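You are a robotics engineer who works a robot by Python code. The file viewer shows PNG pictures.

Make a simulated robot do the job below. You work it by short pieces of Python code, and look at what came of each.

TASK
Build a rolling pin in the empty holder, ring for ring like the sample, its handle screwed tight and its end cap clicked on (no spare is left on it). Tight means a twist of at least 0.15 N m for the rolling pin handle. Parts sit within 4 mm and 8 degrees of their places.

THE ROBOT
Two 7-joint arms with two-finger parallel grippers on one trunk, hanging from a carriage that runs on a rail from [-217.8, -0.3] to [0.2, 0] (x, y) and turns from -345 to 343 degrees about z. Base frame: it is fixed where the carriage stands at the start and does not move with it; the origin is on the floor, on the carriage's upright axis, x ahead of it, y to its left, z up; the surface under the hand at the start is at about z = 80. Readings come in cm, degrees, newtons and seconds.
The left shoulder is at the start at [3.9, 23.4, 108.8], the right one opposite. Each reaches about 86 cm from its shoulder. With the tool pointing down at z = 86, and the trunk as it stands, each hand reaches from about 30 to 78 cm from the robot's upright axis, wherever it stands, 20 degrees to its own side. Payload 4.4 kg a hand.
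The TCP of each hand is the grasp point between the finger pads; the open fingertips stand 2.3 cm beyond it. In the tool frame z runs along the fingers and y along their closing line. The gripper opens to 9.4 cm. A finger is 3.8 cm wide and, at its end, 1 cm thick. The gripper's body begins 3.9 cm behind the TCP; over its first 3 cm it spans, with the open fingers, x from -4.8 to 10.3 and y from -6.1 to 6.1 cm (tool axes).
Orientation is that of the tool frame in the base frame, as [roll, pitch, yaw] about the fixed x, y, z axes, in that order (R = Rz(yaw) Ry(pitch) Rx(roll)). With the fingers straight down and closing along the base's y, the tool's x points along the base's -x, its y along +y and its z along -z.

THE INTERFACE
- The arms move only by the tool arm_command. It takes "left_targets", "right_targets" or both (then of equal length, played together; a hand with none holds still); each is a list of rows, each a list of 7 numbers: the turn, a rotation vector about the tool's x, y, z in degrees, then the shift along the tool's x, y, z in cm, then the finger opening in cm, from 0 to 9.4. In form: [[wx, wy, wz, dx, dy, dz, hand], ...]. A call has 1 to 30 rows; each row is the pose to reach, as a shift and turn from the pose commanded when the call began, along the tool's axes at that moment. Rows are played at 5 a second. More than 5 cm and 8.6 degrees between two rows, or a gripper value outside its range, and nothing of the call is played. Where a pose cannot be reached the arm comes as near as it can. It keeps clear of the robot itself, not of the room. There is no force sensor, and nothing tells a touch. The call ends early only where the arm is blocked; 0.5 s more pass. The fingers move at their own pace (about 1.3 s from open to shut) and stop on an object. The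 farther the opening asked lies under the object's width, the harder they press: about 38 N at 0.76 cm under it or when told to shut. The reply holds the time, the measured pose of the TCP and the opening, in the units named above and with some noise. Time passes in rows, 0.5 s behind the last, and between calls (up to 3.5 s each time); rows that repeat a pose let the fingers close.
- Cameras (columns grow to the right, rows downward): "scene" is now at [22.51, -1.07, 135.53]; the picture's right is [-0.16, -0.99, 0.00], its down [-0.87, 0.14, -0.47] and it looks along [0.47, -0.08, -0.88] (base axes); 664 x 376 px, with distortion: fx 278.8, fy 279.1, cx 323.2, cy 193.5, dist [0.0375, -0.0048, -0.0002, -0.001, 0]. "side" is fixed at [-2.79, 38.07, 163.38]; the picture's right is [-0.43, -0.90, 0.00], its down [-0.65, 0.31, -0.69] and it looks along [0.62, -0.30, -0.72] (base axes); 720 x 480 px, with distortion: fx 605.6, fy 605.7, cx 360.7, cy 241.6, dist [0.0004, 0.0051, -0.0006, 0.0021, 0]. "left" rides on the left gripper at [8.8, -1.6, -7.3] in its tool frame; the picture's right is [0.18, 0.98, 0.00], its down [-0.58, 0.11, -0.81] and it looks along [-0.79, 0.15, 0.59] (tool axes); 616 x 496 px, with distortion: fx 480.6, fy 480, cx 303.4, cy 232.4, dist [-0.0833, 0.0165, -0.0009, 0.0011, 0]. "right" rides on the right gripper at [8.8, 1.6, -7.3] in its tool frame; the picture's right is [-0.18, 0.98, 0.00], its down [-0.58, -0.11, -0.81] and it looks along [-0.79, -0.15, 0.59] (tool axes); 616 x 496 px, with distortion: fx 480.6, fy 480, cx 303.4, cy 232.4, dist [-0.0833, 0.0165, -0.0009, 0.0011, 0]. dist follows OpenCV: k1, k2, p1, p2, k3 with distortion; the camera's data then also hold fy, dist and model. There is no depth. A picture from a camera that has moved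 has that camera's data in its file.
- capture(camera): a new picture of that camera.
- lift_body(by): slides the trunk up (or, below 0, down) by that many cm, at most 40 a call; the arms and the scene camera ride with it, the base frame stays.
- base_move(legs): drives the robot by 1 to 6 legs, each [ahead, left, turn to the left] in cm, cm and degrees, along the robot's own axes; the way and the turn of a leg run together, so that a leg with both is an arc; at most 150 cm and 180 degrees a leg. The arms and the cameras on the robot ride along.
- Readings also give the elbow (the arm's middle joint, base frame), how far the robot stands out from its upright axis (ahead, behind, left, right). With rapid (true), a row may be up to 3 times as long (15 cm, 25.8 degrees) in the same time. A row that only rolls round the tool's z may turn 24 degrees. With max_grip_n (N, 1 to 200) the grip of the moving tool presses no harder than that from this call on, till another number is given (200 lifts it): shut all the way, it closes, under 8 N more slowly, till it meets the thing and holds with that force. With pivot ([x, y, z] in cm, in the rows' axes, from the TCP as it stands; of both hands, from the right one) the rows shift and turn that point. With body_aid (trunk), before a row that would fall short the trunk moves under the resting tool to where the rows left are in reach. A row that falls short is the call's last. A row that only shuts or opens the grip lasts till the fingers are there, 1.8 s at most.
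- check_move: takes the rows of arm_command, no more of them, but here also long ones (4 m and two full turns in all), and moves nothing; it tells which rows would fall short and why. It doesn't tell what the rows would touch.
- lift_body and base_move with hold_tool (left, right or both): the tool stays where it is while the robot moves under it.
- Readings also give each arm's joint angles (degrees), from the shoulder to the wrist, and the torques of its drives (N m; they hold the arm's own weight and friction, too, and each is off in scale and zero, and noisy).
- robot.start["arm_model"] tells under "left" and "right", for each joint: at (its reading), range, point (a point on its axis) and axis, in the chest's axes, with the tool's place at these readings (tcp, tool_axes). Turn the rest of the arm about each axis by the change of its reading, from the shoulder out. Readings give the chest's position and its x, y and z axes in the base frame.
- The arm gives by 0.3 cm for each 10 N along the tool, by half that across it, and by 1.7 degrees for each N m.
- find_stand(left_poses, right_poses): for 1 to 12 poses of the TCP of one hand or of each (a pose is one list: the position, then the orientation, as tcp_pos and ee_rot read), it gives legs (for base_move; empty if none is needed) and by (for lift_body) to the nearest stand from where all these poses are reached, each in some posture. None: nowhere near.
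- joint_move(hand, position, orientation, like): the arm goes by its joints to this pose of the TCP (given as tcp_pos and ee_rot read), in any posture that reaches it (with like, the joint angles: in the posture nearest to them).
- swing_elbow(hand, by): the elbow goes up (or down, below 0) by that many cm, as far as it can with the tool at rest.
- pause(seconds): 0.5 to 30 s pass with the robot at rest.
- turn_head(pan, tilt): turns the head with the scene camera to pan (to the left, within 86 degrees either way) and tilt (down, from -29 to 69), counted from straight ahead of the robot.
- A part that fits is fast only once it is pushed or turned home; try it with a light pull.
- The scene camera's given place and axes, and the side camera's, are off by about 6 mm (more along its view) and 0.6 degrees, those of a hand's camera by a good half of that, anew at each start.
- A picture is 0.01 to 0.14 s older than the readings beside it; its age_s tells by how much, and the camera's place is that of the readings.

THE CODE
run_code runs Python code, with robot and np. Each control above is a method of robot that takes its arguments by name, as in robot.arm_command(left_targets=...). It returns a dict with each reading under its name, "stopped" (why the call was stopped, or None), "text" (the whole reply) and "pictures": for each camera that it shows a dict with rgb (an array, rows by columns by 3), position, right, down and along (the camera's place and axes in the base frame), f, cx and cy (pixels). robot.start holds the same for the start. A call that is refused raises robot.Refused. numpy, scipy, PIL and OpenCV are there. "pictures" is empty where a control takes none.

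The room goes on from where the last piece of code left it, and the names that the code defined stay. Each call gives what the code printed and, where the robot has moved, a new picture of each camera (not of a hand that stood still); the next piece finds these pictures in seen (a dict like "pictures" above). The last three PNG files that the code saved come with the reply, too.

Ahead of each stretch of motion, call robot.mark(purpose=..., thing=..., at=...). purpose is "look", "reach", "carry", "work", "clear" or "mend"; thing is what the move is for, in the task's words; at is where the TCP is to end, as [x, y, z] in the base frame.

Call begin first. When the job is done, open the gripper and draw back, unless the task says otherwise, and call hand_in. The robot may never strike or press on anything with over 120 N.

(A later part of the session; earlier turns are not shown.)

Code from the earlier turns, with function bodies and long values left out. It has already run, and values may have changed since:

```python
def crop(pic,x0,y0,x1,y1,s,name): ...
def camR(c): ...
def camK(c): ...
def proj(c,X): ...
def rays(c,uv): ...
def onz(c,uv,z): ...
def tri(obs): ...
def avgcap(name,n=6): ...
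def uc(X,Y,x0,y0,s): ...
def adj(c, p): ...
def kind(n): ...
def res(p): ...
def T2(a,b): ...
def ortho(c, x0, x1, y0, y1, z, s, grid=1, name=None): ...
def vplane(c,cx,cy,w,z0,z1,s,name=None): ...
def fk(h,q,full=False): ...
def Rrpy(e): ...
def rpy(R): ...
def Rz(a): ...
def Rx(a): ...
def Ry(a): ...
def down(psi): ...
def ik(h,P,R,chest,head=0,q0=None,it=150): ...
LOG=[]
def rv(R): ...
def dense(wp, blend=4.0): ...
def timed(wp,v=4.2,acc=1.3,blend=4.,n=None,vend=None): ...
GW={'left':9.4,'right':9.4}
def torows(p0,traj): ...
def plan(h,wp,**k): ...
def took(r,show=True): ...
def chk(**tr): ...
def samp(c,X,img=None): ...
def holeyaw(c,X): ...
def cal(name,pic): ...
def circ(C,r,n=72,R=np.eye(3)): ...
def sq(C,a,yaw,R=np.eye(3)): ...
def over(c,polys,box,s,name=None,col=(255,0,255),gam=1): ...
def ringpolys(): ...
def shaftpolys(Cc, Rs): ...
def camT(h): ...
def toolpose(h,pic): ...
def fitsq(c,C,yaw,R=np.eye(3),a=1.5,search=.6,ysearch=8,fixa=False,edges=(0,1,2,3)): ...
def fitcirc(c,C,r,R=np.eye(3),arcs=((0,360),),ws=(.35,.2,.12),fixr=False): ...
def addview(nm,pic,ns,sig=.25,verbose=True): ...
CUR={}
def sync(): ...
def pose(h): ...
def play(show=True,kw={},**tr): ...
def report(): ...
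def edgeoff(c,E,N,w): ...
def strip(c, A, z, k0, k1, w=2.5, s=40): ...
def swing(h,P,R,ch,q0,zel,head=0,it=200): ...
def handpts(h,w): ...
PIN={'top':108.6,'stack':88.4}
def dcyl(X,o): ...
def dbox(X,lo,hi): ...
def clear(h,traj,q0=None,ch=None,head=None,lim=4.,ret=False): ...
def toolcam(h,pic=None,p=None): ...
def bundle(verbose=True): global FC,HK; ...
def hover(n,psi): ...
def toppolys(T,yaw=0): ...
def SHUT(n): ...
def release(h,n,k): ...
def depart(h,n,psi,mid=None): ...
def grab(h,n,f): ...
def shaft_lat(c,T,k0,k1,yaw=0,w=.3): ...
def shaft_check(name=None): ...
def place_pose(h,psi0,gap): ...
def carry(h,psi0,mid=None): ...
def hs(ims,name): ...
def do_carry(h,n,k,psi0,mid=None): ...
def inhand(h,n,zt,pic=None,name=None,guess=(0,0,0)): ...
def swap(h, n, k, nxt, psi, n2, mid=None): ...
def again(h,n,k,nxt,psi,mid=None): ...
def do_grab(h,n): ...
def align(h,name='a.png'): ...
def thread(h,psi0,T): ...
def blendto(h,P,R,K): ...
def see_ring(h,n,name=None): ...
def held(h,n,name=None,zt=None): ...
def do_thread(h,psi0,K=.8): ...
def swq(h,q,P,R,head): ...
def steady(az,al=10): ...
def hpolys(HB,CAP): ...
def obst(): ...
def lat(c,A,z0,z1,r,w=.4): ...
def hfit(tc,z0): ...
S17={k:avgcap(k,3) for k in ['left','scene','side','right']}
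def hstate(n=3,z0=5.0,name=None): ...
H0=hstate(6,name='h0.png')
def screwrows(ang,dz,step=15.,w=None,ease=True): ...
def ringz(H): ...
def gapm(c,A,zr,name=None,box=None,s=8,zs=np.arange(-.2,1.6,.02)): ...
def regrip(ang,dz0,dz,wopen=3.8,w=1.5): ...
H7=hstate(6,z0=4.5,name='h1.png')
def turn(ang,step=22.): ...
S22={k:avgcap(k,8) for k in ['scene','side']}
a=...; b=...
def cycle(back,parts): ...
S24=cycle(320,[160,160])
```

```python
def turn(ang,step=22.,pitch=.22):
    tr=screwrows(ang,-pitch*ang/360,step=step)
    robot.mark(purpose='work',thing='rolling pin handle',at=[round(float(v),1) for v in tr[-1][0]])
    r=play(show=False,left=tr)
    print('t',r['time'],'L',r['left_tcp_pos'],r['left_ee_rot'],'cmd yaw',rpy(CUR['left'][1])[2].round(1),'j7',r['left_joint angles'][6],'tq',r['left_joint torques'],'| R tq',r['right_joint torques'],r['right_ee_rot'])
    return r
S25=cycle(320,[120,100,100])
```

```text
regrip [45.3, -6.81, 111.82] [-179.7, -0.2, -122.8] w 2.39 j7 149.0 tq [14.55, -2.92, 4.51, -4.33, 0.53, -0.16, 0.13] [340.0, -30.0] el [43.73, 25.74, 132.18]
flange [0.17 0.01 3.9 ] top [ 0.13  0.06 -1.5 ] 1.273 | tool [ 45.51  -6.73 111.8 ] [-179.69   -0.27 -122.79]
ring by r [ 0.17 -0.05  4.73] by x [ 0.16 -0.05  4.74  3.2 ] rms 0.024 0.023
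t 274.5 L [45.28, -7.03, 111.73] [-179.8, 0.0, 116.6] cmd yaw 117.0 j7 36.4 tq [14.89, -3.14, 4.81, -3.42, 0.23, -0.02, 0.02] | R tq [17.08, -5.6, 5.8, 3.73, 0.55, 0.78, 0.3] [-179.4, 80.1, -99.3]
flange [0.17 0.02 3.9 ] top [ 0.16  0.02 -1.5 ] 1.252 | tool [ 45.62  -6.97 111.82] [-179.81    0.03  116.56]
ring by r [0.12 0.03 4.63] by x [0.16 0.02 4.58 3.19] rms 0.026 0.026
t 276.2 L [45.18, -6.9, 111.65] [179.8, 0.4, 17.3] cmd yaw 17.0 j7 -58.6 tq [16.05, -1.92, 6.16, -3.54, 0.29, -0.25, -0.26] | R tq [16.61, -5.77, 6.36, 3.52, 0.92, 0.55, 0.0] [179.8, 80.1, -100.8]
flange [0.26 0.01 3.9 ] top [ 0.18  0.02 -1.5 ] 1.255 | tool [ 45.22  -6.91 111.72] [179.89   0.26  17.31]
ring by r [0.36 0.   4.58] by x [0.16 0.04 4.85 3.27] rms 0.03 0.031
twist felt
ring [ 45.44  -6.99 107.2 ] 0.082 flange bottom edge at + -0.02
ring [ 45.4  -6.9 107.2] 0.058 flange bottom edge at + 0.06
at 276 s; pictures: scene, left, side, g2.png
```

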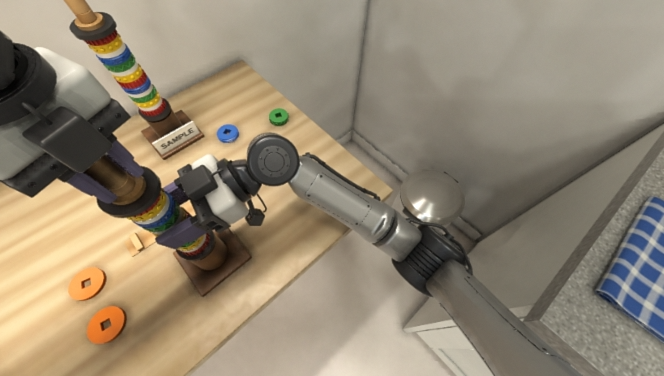

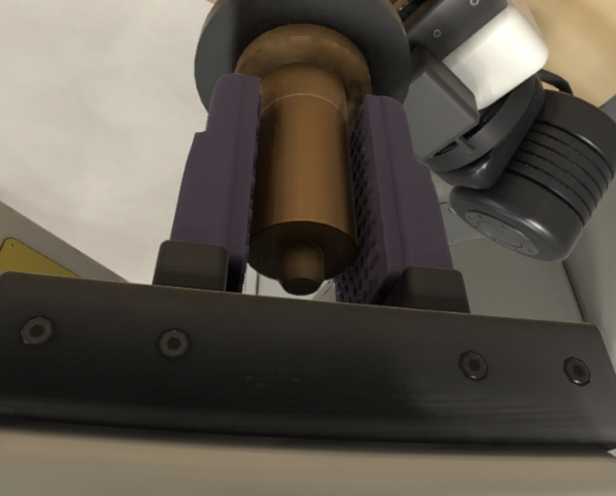

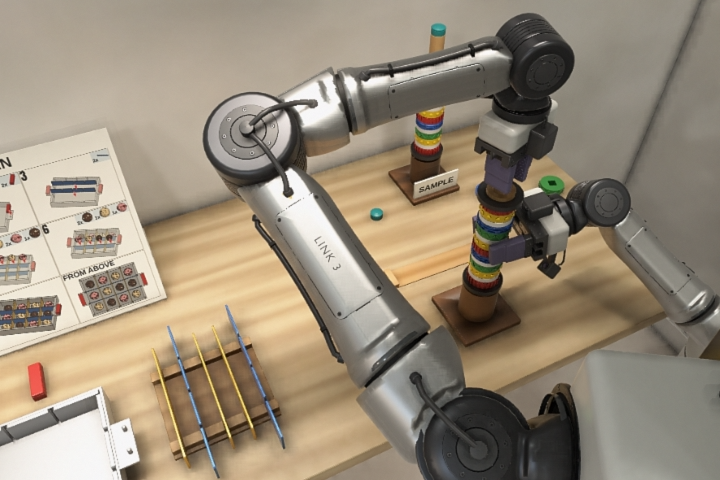

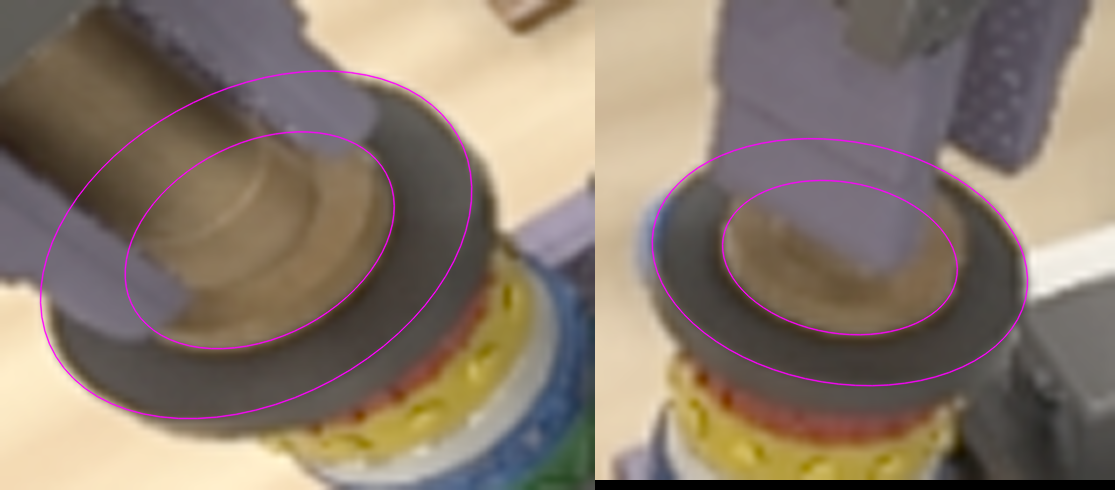

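```python
pr=avgcap('right',4)
hs([S17['right']['rgb'][:330,120:500],pr['rgb'][:330,120:500]],'rr.png')
hs([over(cal('side',S['side']),[],(420,200,560,360),4) for S in (S24,S25)],'sd.png')
c_=robot.check_move(left_targets=[[0,0,0,0,0,0,1.5]]); print(c_.keys())
```

```text
dict_keys(['stopped', 'text', 'every row is in reach', 'pictures'])
at 276 s; pictures: scene, side, rr.png, sd.png
```

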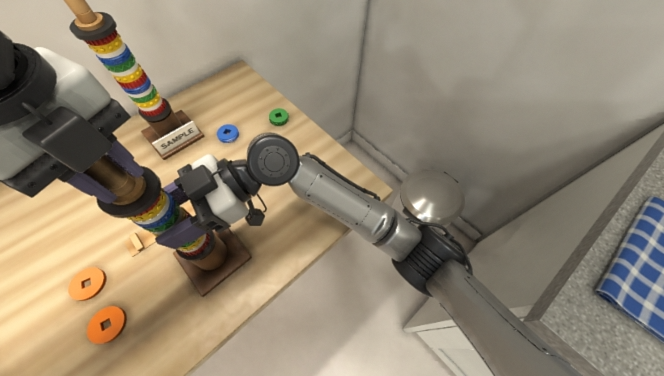

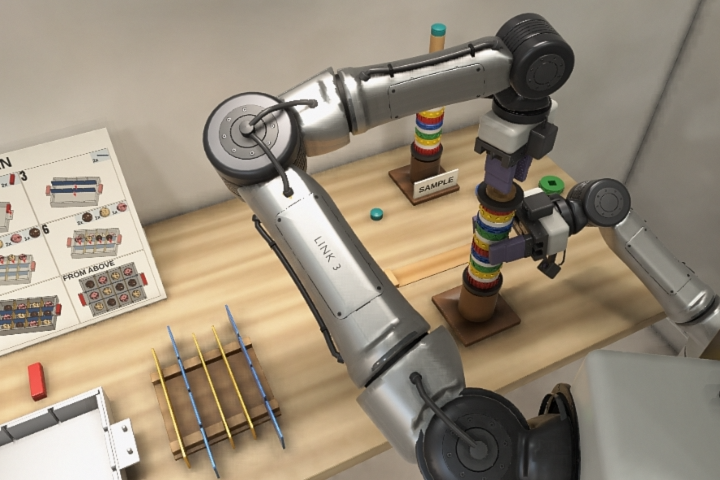

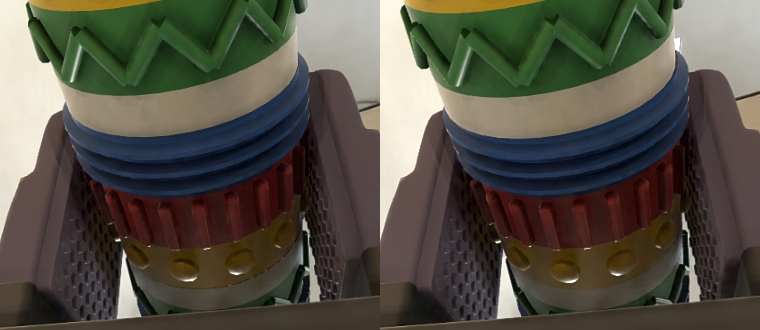

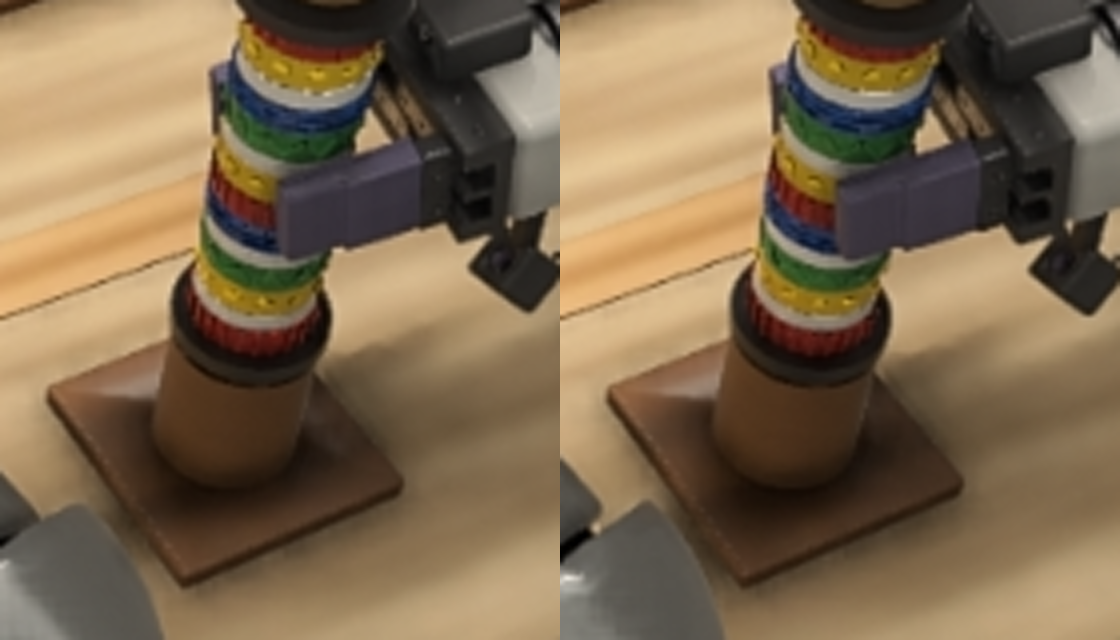

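```python
r=turn(20,step=8.,pitch=0)
H=hstate(4,z0=4.5,name='h1.png'); ringz(H)
pr2=avgcap('right',4)
hs([pr['rgb'][:330,120:500],pr2['rgb'][:330,120:500]],'rr.png')
b7=[l['left_joint torques'][6] for l in LOG[-20:] if 'left_joint torques' in l]; print(b7)
```

```text
t 277.5 L [45.13, -6.85, 111.63] [179.8, 0.2, -2.7] cmd yaw -3.0 j7 -77.5 tq [16.54, -1.05, 6.43, -3.93, 0.19, -0.2, -0.24] | R tq [16.72, -5.67, 5.89, 3.55, 0.9, 0.42, -0.11] [179.2, 80.1, -101.5]
flange [ 0.12 -0.19  3.9 ] top [ 0.27  0.05 -1.5 ] 1.283 | tool [ 45.24  -6.72 111.69] [179.8    0.06  -2.76]
ring by r [0.41 0.03 4.36] by x [0.16 0.07 4.77 3.29] rms 0.036 0.033
[0.09, 0.04, 0.07, 0.06, 0.1, 0.06, 0.17, 0.16, 0.13, 0.11, 0.24, 0.25, 0.08, 0.1, 0.08, 0.06, 0.13, 0.02, -0.26, -0.24]
at 277 s; pictures: scene, left, side, h1.png, rr.png
```

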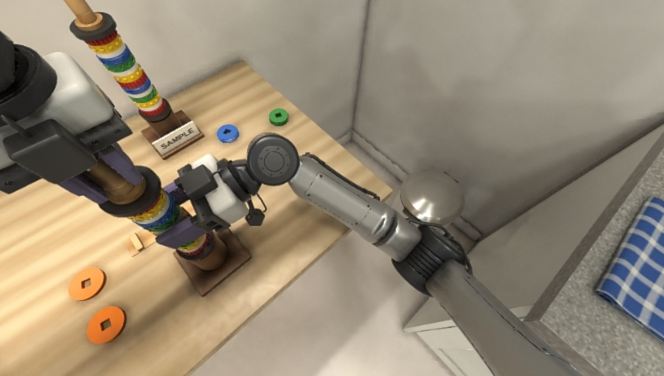

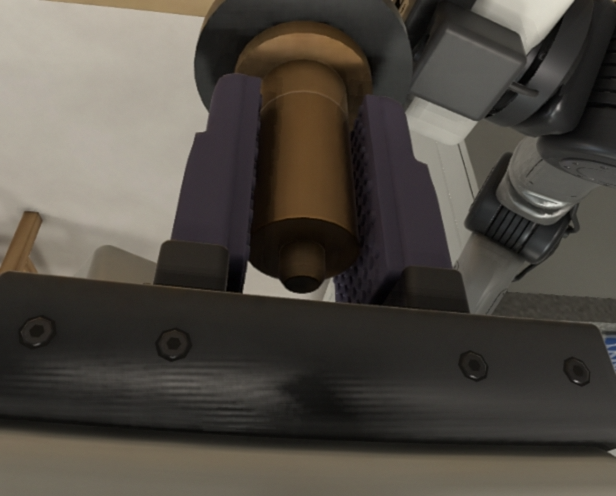

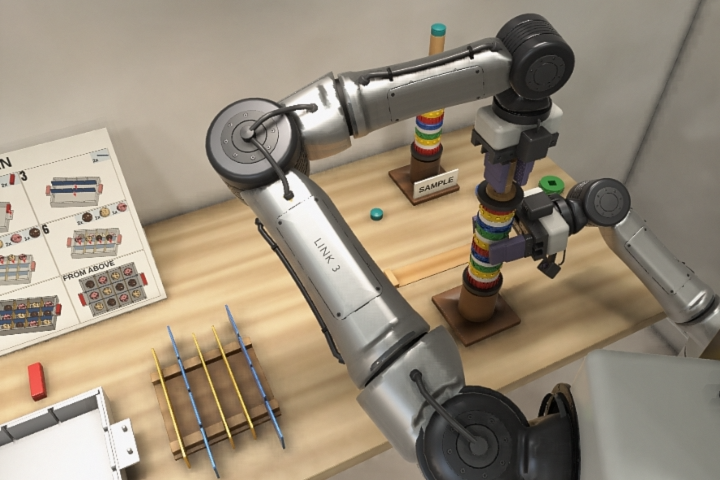

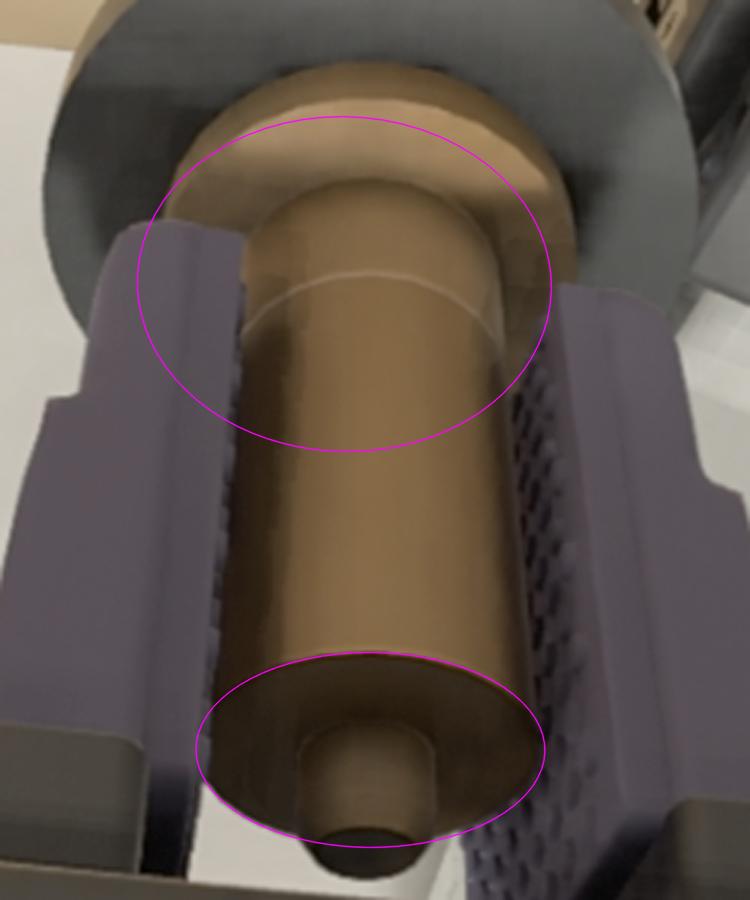

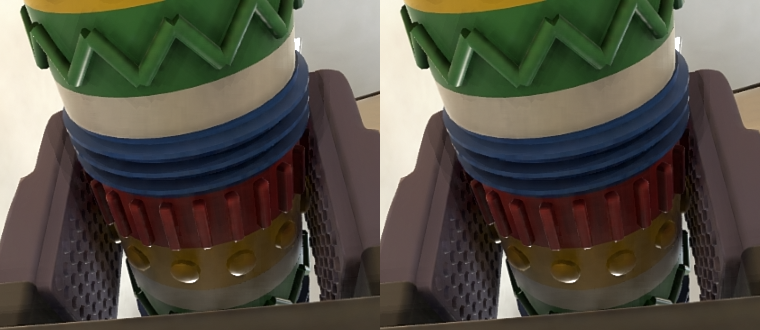

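```python
PIN['top']=114.1
CAP=np.array([73.8,-2.42,81.2])
# cap from the fixed cameras and earlier hand pictures
for nm,c in [('H0',cal('left',H0[0])),('H7',cal('left',H7[0])),('side',cal('side',S25['side']))]:
    g=fitcirc(c,CAP-[0,0,.4],1.3,ws=(.6,.35,.25)); print(nm,g['C'],round(g['r'],2),round(g['rms'],3))
P,R=CUR['left']; print(P,rpy(R))
wp=[(P+[0,0,7.5],R,4.6),((54,-3,120),down(-160),4.6),((70,1,108),down(-110),4.6),((73.8,-2.0,93),down(-90),4.6),((73.8,-2.4,86.5),down(-90),4.6)]
GW0=GW['left']; GW['left']=4.6
t2=plan('left',wp,v=4.2,acc=1.3,blend=4.); GW['left']=GW0
tr=[(P,R,4.6)]+t2; print(len(tr)); clear('left',tr); _=chk(left=tr)
for p,R_,w in tr: print(p,round(rpy(R_)[2]))
```

```text
H0 [73.82 -2.29 80.8 ] 1.24 0.033
H7 [73.98 -2.25 80.8 ] 1.24 0.042
side [73.88 -2.7  80.8 ] 1.25 0.074
[ 45.27  -7.03 111.58] [180.   0.  -3.]
20
left 20 rows; near: {('fing', 'shaft'): (1.0, 0), ('fing', 'stack'): (2.1, 0), ('body', 'shaft'): (1.4, 0)} | ik err 0.0 margin 4 end q [  93.   44. -105.   68.   97.  -79.  -35.] el [ 53.05  22.13 108.8 ]
every row is in reach
[ 45.27  -7.03 111.58] -3
[ 45.27  -7.03 112.59] -3
[ 45.27  -7.03 114.86] -3
[ 46.02  -6.68 118.23] -1
[ 48.83  -5.38 119.46] 6
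[ 51.69  -4.07 119.74] 14
[ 54.39  -3.   119.33] 21
[ 56.87  -2.28 117.85] 29
[ 59.28  -1.68 116.04] 36
[ 61.69  -1.08 114.23] 44
[ 64.1   -0.48 112.43] 52
[ 66.51   0.13 110.62] 59
[ 68.86   0.64 108.61] 67
[ 70.69   0.41 105.15] 74
[ 71.72  -0.36 101.22] 79
[72.72 -1.14 97.28] 84
[73.52 -1.83 93.28] 89
[73.79 -2.19 89.77] 90
[73.8  -2.34 87.51] 90
[73.8 -2.4 86.5] 90
at 277 s; pictures: scene, side
```

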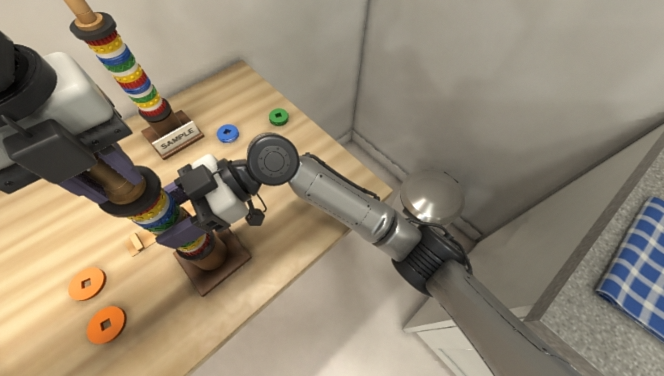

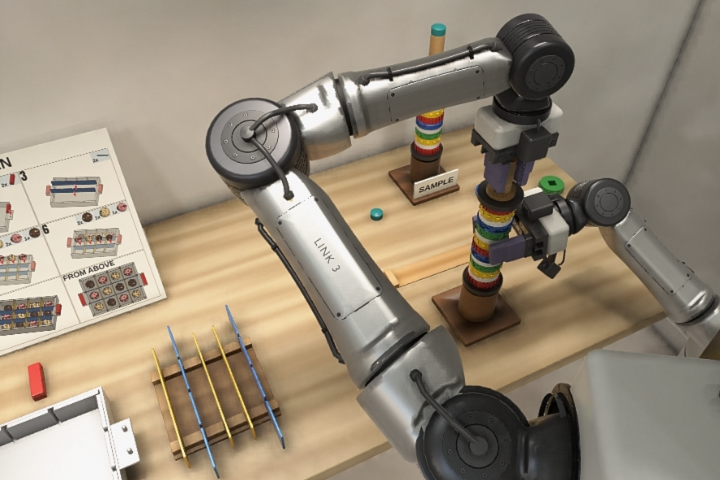

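```python
robot.mark(purpose='reach',thing='end cap',at=[73.8,-2.3,82.5])
r=play(left=tr)
pl=avgcap('left',5); c=cal('left',pl); print(toolpose('left',pl)[0],rpy(toolpose('left',pl)[1]))
uv=proj(c,CAP)[0]; print(uv)
over(c,[circ(CAP,1.22),circ(CAP-[0,0,1.2],1.22)],(uv[0]-80,uv[1]-70,uv[0]+80,uv[1]+70),6,'cap.png')
```

```text
t 282.4 stopped None
left [73.56, -2.5, 86.56] [-180.0, 0.4, 89.9] w 4.58 q [95.9, 43.9, -111.7, 69.1, 100.7, -74.8, -34.5] el [53.31, 22.03, 110.47] tq [23.49, 0.07, 5.96, -2.1, 0.0, 0.12, 0.06]
right [45.26, -7.78, 98.19] [179.2, 80.1, -100.8] w 5.04 q [48.4, 0.2, -48.3, 94.0, 99.1, -64.1, -45.9] el [16.46, -35.67, 85.42] tq [16.21, -5.69, 5.54, 4.13, 0.77, 0.55, 0.1]
[73.67 -2.24 86.51] [-179.98    0.38   89.87]
[303.71  80.02]
at 282 s; pictures: scene, left, side, cap.png
```

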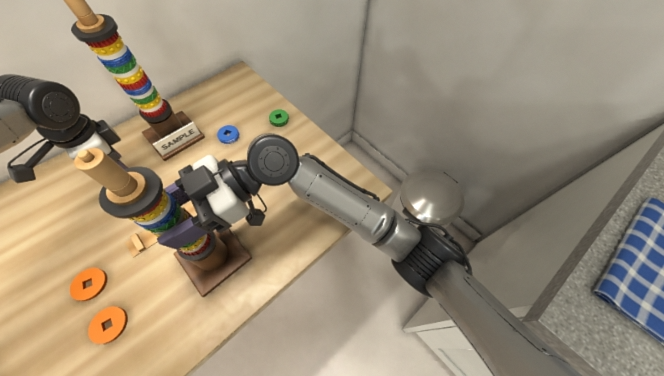

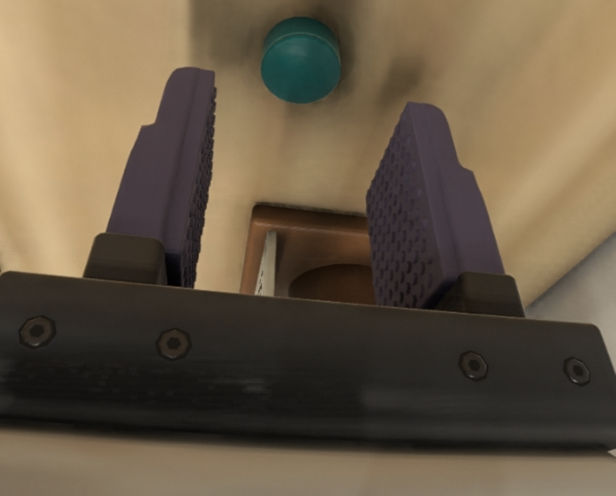

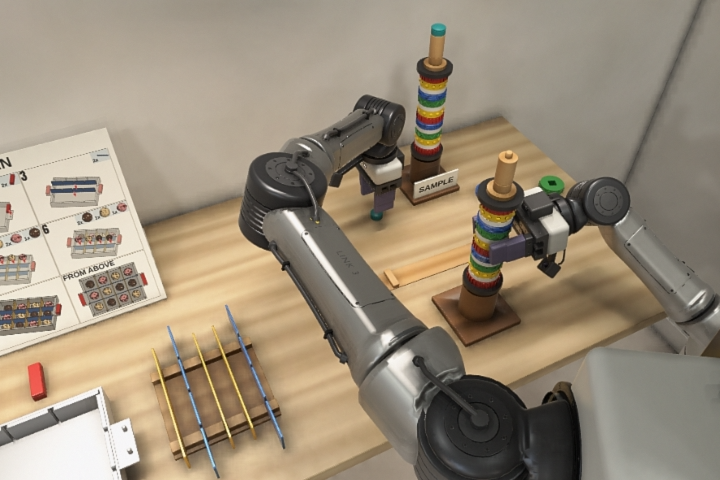

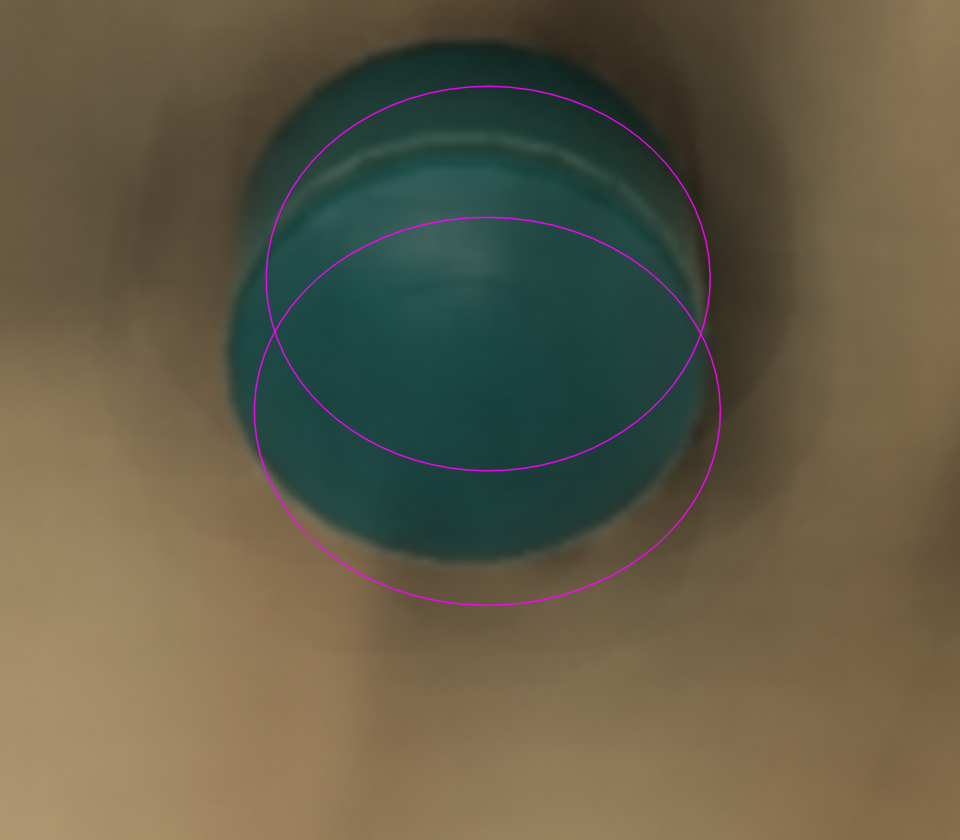

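```python
c=cal('left',pl); Pc,Rc=toolpose('left',pl)
gb=fitcirc(c,[73.7,-2.12,80.0],1.25,arcs=((35,165),),ws=(.2,.12,.08),fixr=True); print('bottom',gb['C'],gb['r'],gb['rms'])
for z in (80.8,80.9,81.0,81.1):
    gt=fitcirc(c,[73.7,-2.12,z],1.25,arcs=((-170,10),),ws=(.3,.15,.08)); print('top',gt['C'],round(gt['r'],3),round(gt['rms'],3))
gt=fitcirc(c,[73.7,-2.12,81.0],1.25,arcs=((-170,10),),ws=(.3,.15,.08))
over(c,[circ(gb['C'],1.25),circ(gt['C'],gt['r'])],(uv[0]-80,uv[1]-80,uv[0]+80,uv[1]+60),6,'cap.png',gam=.7)
print('rel',Rc.T@(gb['C']-Pc))
# triangulate with the earlier views
obs=[]
for cc in [cal('left',H0[0]),cal('left',H7[0]),cal('side',S25['side']),c]:
    im=cc['rgb'].astype(float); u=proj(cc,[73.75,-2.3,80.6])[0]; R_=int(2.6*cc['f']/np.linalg.norm(cc['position']-CAP))
    yy,xx=np.mgrid[:im.shape[0],:im.shape[1]]; m=(im[...,1]>im[...,0]*1.15)&((xx-u[0])**2+(yy-u[1])**2<R_**2)
    obs.append((cc,np.array([xx[m].mean(),yy[m].mean()])))
print(tri(obs))
```

```text
bottom [73.64 -2.22 80.  ] 1.2498047943021482 0.007677161501038878
top [73.68 -2.4  80.8 ] 1.273 0.01
top [73.67 -2.33 80.9 ] 1.263 0.01
top [73.66 -2.26 81.  ] 1.253 0.01
top [73.64 -2.19 81.1 ] 1.243 0.01
rel [ 0.06 -0.02  6.51]
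(array([73.65, -2.36, 80.59]), [array([-0.3,  0.1]), array([ 0.4, -0.8]), array([-0.9,  0.4]), array([-0.8,  6. ])])
at 282 s; pictures: cap.png
```

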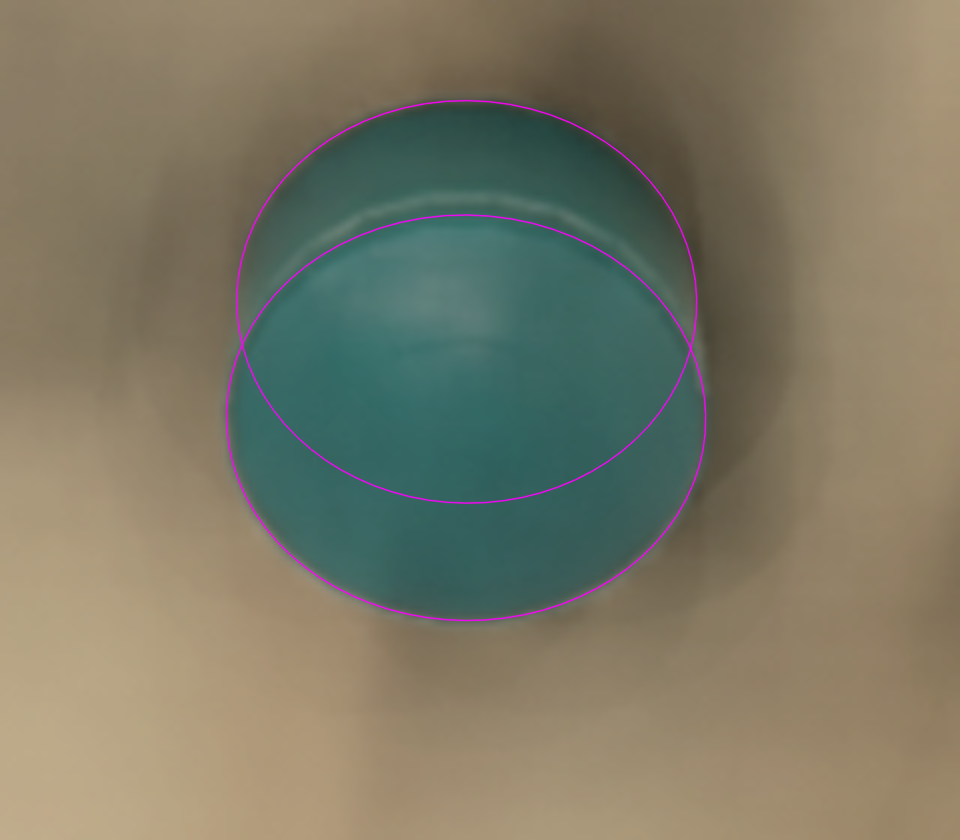

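```python
P,R=CUR['left']
G=P+[-.03,0.02,-4.05]
tr=plan('left',[(G,R,3.6)],v=2.,acc=.8)
tr=tr+[(G,R,1.6)]
print(len(tr))
robot.mark(purpose='reach',thing='end cap',at=[73.7,-2.3,82.5])
r=play(left=tr)
pg=avgcap('left',5); tc=toolcam('left',pg); print(toolpose('left',pg)[0],rpy(toolpose('left',pg)[1]))
def capfit(tc,zb=2.45,name='cap.png'):
    gb=fitcirc(tc,[0.05,0,zb],1.25,arcs=((-50,40),),ws=(.25,.12,.08),fixr=True)
    gt=fitcirc(tc,[0.05,0,zb-1.03],1.25,arcs=((120,225),),ws=(.25,.12,.08),fixr=True)
    print('cap bottom',gb['C'],round(gb['rms'],3),'top',gt['C'],round(gt['rms'],3))
    if name: over(tc,[circ(gb['C'],1.25),circ(gt['C'],1.25)],(210,40,400,220),5,name,gam=.6)
    return gb,gt
gb0,gt0=capfit(tc)
```

```text
6
t 284.1 stopped None
left [73.68, -2.32, 82.53] [-179.8, 0.3, 90.0] w 2.38 q [91.5, 43.0, -111.2, 66.8, 99.6, -71.8, -35.4] el [53.16, 21.34, 108.42] tq [23.97, 1.46, 5.55, -2.23, 0.04, -0.18, 0.07]
right [45.27, -7.78, 98.19] [179.2, 80.1, -100.8] w 5.04 q [48.4, 0.2, -48.3, 94.0, 99.1, -64.2, -45.9] el [16.46, -35.67, 85.42] tq [16.38, -6.02, 5.73, 4.25, 0.8, 0.6, 0.0]
[73.7  -2.28 82.5 ] [-179.88    0.3    90.01]
cap bottom [-0.17 -0.02  2.45] 0.011 top [-0.22  0.    1.42] 0.016
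at 284 s; pictures: scene, left, side, cap.png
```

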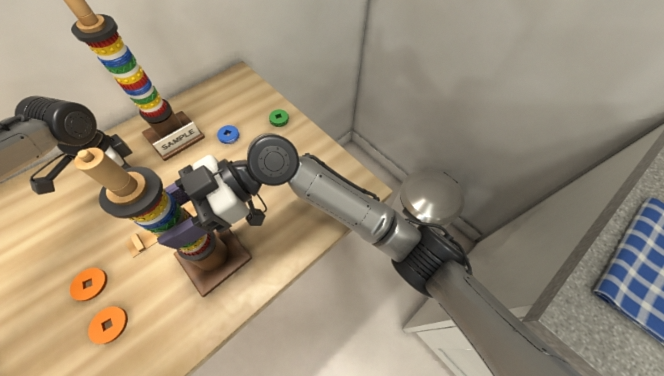

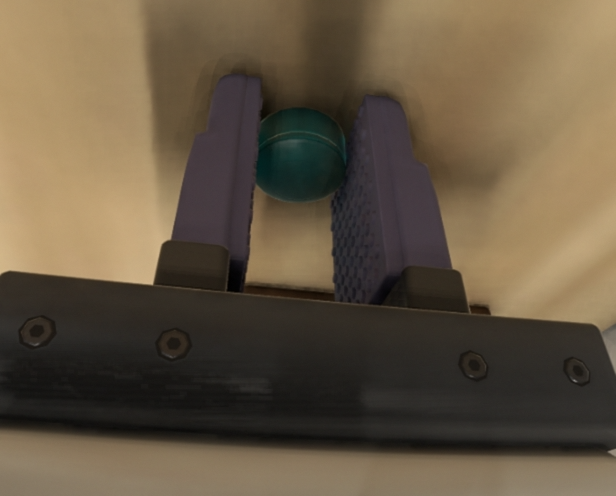

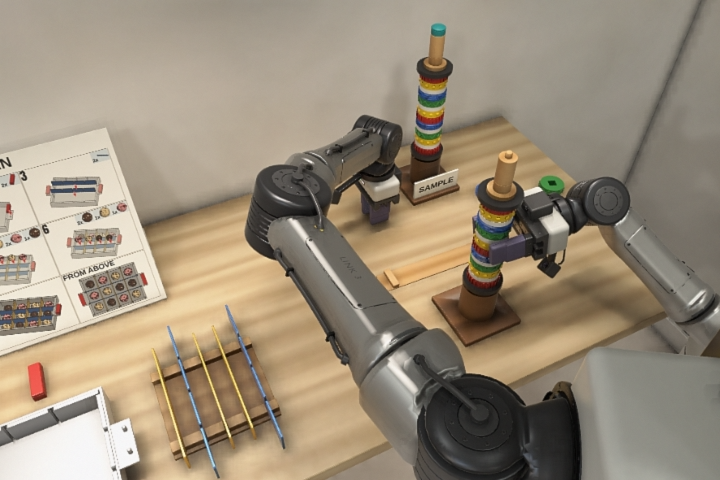

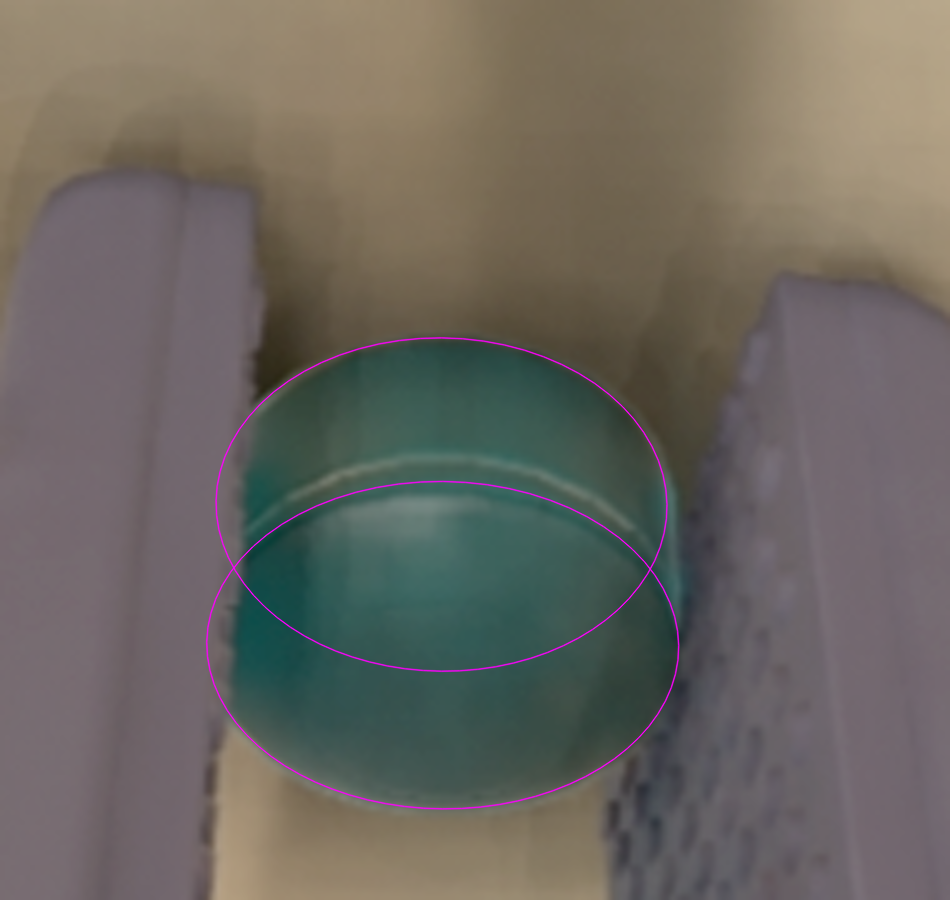

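```python
S26={k:avgcap(k,8) for k in ['scene','side']}
cs,cd=cal('scene',S26['scene']),cal('side',S26['side'])
A=np.array([45.4,-6.95,0])
def hpoly(A,z0=107.25): 
    A=np.r_[A[:2],0]
    return [circ(A+[0,0,z0+6.],1.23),circ(A+[0,0,z0+6.8],.45),circ(A+[0,0,z0+.6],2.),circ(A+[0,0,z0-.05],3.2)]
hs([over(cs,hpoly(A),(65,138,175,225),7),over(cd,hpoly(A),(470,142,535,215),8)],'peg.png')
hs([over(cs,[],(68,140,112,182),14),over(cd,[],(492,144,526,178),17)],'peg2.png')
```

```text
at 284 s; pictures: peg.png, peg2.png
```

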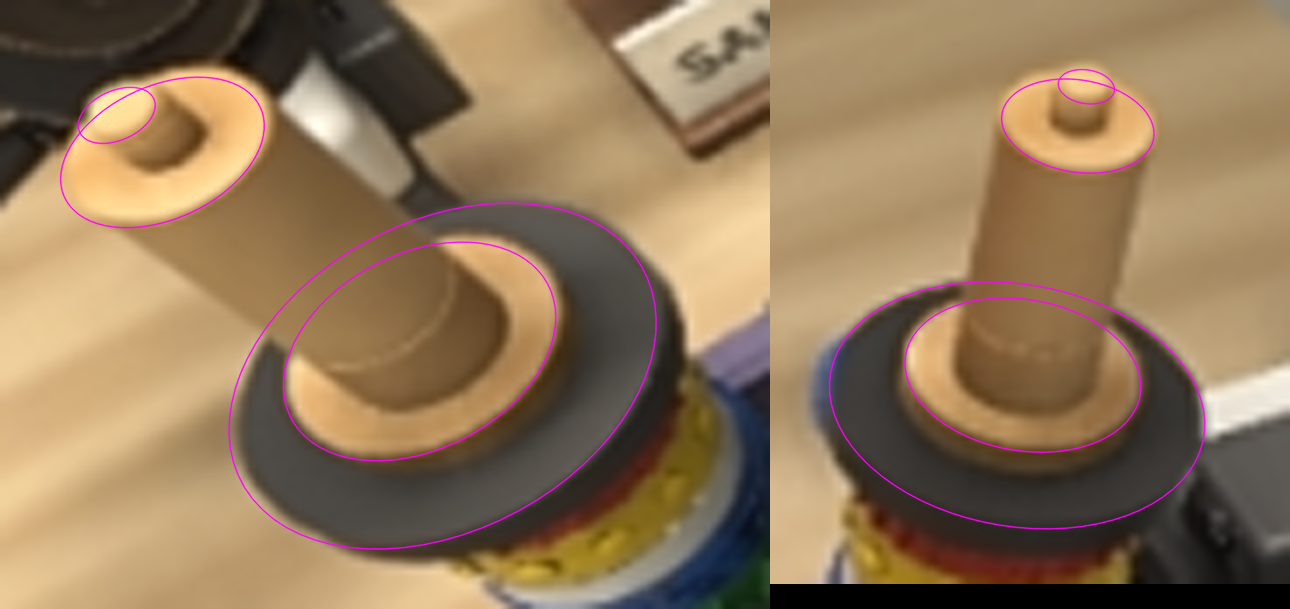

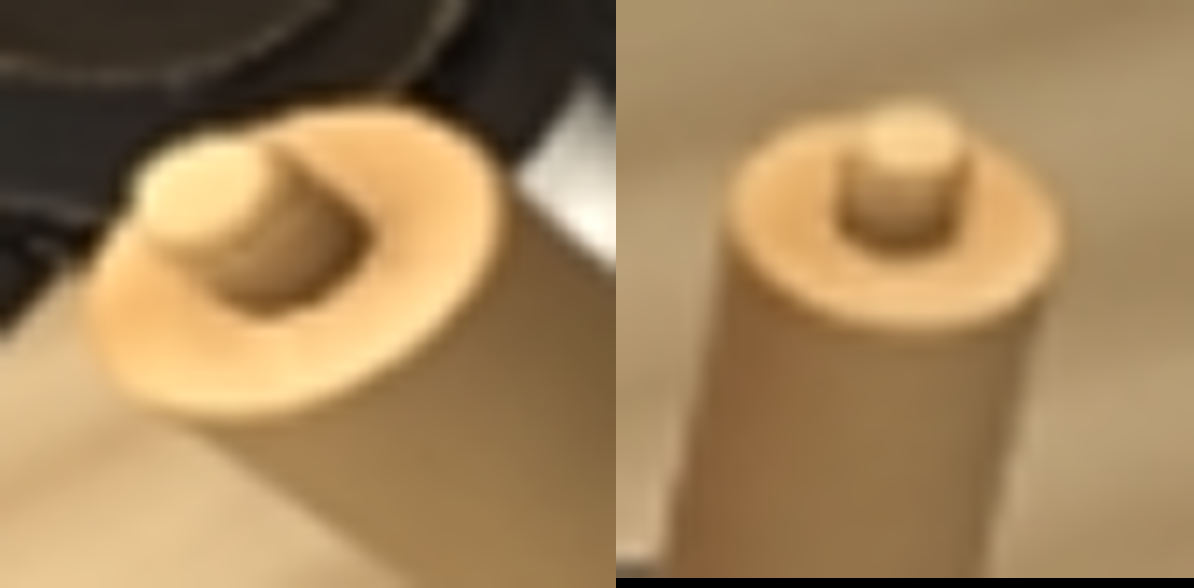

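```python
g1=fitcirc(cs,[45.45,-7,113.25],1.25,arcs=((100,300),),ws=(.3,.2)); g2=fitcirc(cd,[45.45,-7,113.25],1.25,arcs=((40,230),),ws=(.3,.2))
print(g1['C'],g1['r'],g2['C'],g2['r'],tri([(cs,g1['uv']),(cd,g2['uv'])]))
CT=np.array([-.2,0,2.5]); Rp=down(-167)
PEG=np.array([45.45,-6.98,114.05])
HV=PEG+[0,0,.9]-Rp@CT; print(HV)
P,R=CUR['left']
wp=[(P+[0,0,9],R,1.6),((69,1,108),down(-112),1.6),((55,-3,120.5),down(-152),1.6),(HV+[0,0,3.2],Rp,1.6),(HV,Rp,1.6)]
tr=plan('left',wp,v=4.0,acc=1.1,blend=4.,vend=.6); print(len(tr)); clear('left',tr); ck=chk(left=tr)
for p,R_,w in tr[-9:]: print(p,round(rpy(R_)[2]))
```

```text
[ 45.47  -7.06 113.25] 1.2478167172023111 [ 45.48  -6.97 113.25] 1.2211399104460128 (array([ 45.55,  -7.04, 113.18]), [array([0., 0.]), array([-0., -0.])])
[ 45.64  -6.94 117.45]
20
left 20 rows; near: {('fing', 'shaft'): (1.1, 19), ('fing', 'table'): (1.0, 0)} | ik err 0.0 margin 7 end q [ 125.   43.  -93.  109.  121. -102.  -67.] el [ 48.73  24.55 125.38]
every row is in reach
[ 59.79  -1.63 116.23] 42
[ 57.32  -2.34 118.43] 35
[ 54.4   -3.32 120.06] 28
[ 51.35  -4.54 120.56] 22
[ 48.8   -5.61 120.6 ] 18
[ 46.81  -6.44 120.25] 15
[ 45.85  -6.85 119.02] 13
[ 45.66  -6.93 117.97] 13
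[ 45.64  -6.94 117.45] 13
at 284 s; pictures: scene, side
```

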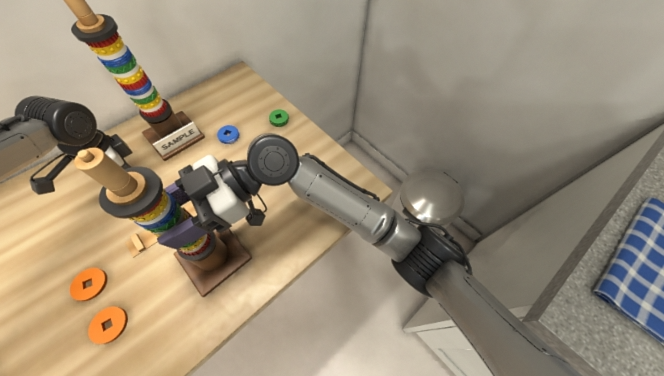

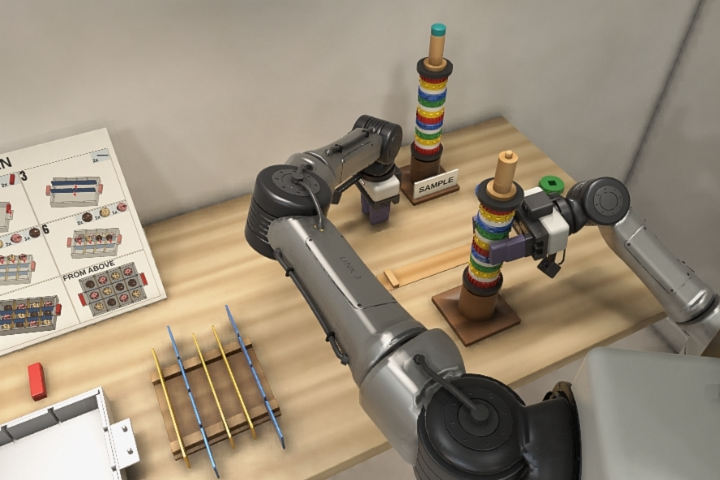

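```python
robot.mark(purpose='carry',thing='end cap',at=[45.6,-6.9,117.4])
r=play(show=False,left=plan('left',[(P+[0,0,6],R,1.6)],v=3,acc=1.1))
p1=avgcap('left',4); gb1,gt1=capfit(toolcam('left',p1),name='cap.png'); print(r['left_width'])
if np.linalg.norm(gb1['C']-gb0['C'])<.06 and np.linalg.norm(gt1['C']-gt0['C'])<.06:
    wp=[(P+[-.5,.4,12],down(-93),1.6),((69,1,108),down(-112),1.6),((55,-3,120.5),down(-152),1.6),(HV+[0,0,3.2],Rp,1.6),(HV,Rp,1.6)]
    tr=plan('left',wp,v=4.0,acc=1.1,blend=4.,vend=.6); clear('left',tr); ck=chk(left=tr)
    if ck['every row is in reach']:
        r=play(left=tr)
        p2=avgcap('left',6); gb2,gt2=capfit(toolcam('left',p2),name='cap.png'); print(toolpose('left',p2)[0],rpy(toolpose('left',p2)[1]))
        S27={k:avgcap(k,8) for k in ['scene','side']}
        hs([over(cal('scene',S27['scene']),[],(50,125,125,195),9,gam=.7),over(cal('side',S27['side']),[],(485,128,535,185),11,gam=.7)],'peg2.png')
```

```text
cap bottom [-0.18  0.    2.45] 0.004 top [-0.24  0.03  1.42] 0.02
2.35
left 18 rows; near: {('fing', 'shaft'): (1.1, 17)} | ik err 0.0 margin 7 end q [ 126.   43.  -94.  108.  122. -102.  -67.] el [ 48.48  24.61 125.5 ]
every row is in reach
at 285 s; pictures: scene, left, side, cap.png
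```

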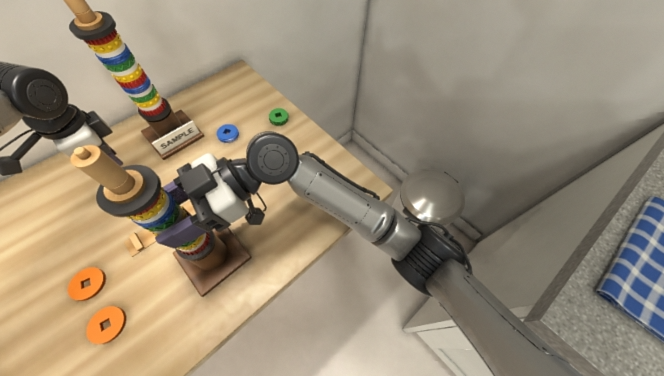

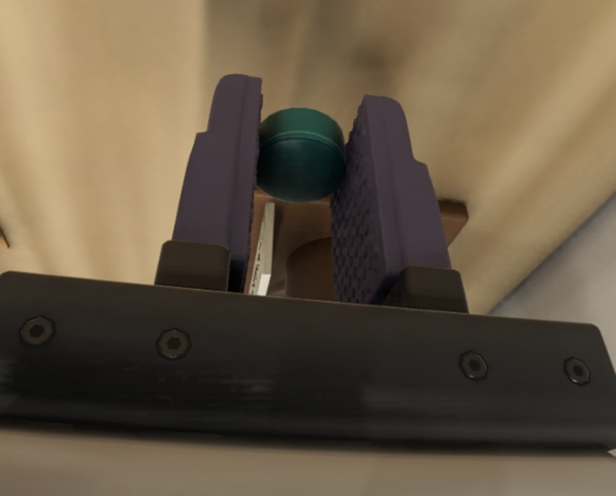

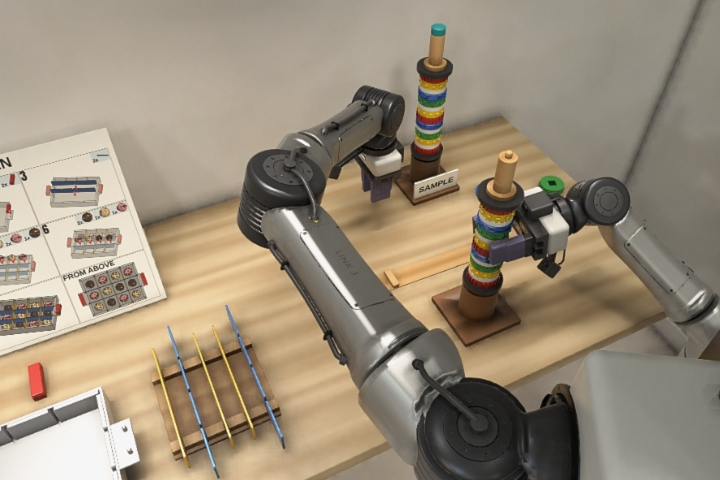

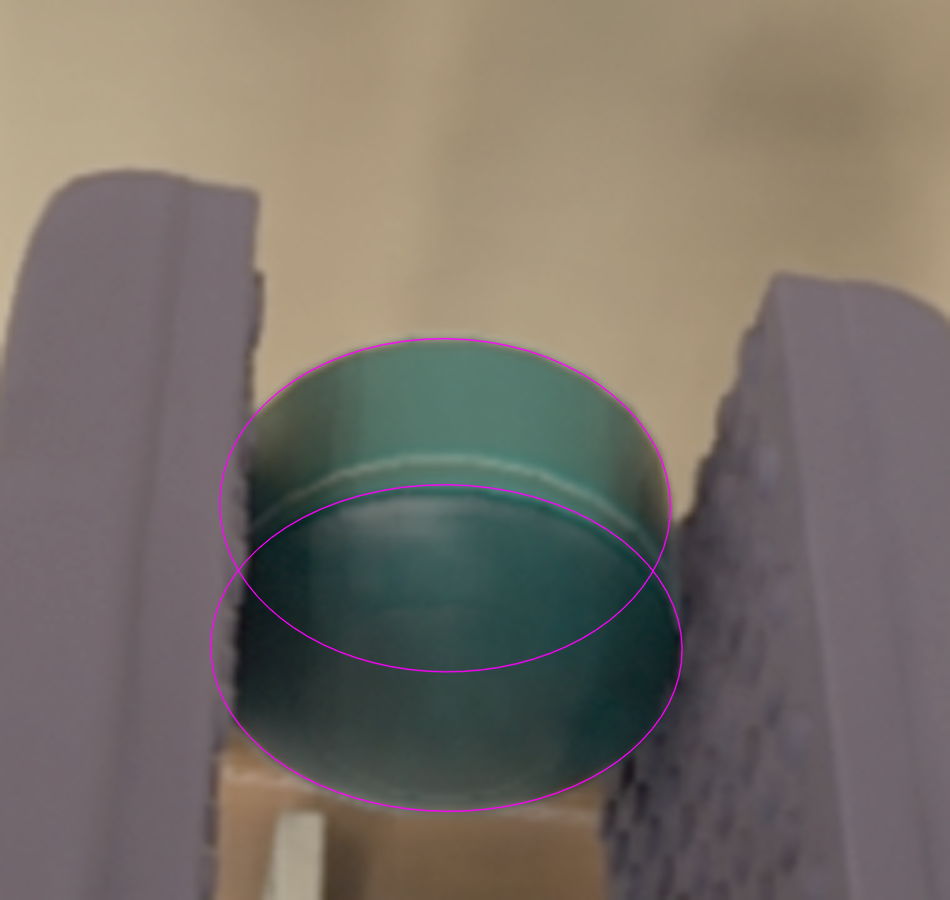

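```python
robot.mark(purpose='carry',thing='end cap',at=[45.6,-6.9,117.4])
r=play(left=tr)
p2=avgcap('left',6); gb2,gt2=capfit(toolcam('left',p2),name='cap.png'); print(toolpose('left',p2)[0],rpy(toolpose('left',p2)[1]))
S27={k:avgcap(k,8) for k in ['scene','side']}
hs([over(cal('scene',S27['scene']),[],(50,125,125,195),9,gam=.7),over(cal('side',S27['side']),[],(485,128,535,185),11,gam=.7)],'peg2.png')
```

```text
t 289.4 stopped None
left [45.35, -6.79, 117.66] [179.9, -0.1, 13.0] w 2.35 q [126.7, 43.8, -94.0, 109.1, 122.2, -101.2, -66.7] el [48.4, 24.69, 125.83] tq [16.53, -2.06, 5.02, -5.04, 0.02, -0.05, 0.01]
right [45.27, -7.78, 98.19] [179.4, 80.1, -100.6] w 5.04 q [48.6, 0.1, -48.3, 94.0, 99.1, -64.2, -45.7] el [16.57, -35.9, 85.3] tq [16.76, -5.56, 5.53, 4.31, 0.83, 0.6, 0.1]
cap bottom [-0.16  0.    2.45] 0.024 top [-0.26  0.02  1.42] 0.008
[ 45.55  -6.68 117.61] [179.93  -0.21  13.09]
at 289 s; pictures: scene, left, side, cap.png, peg2.png
```

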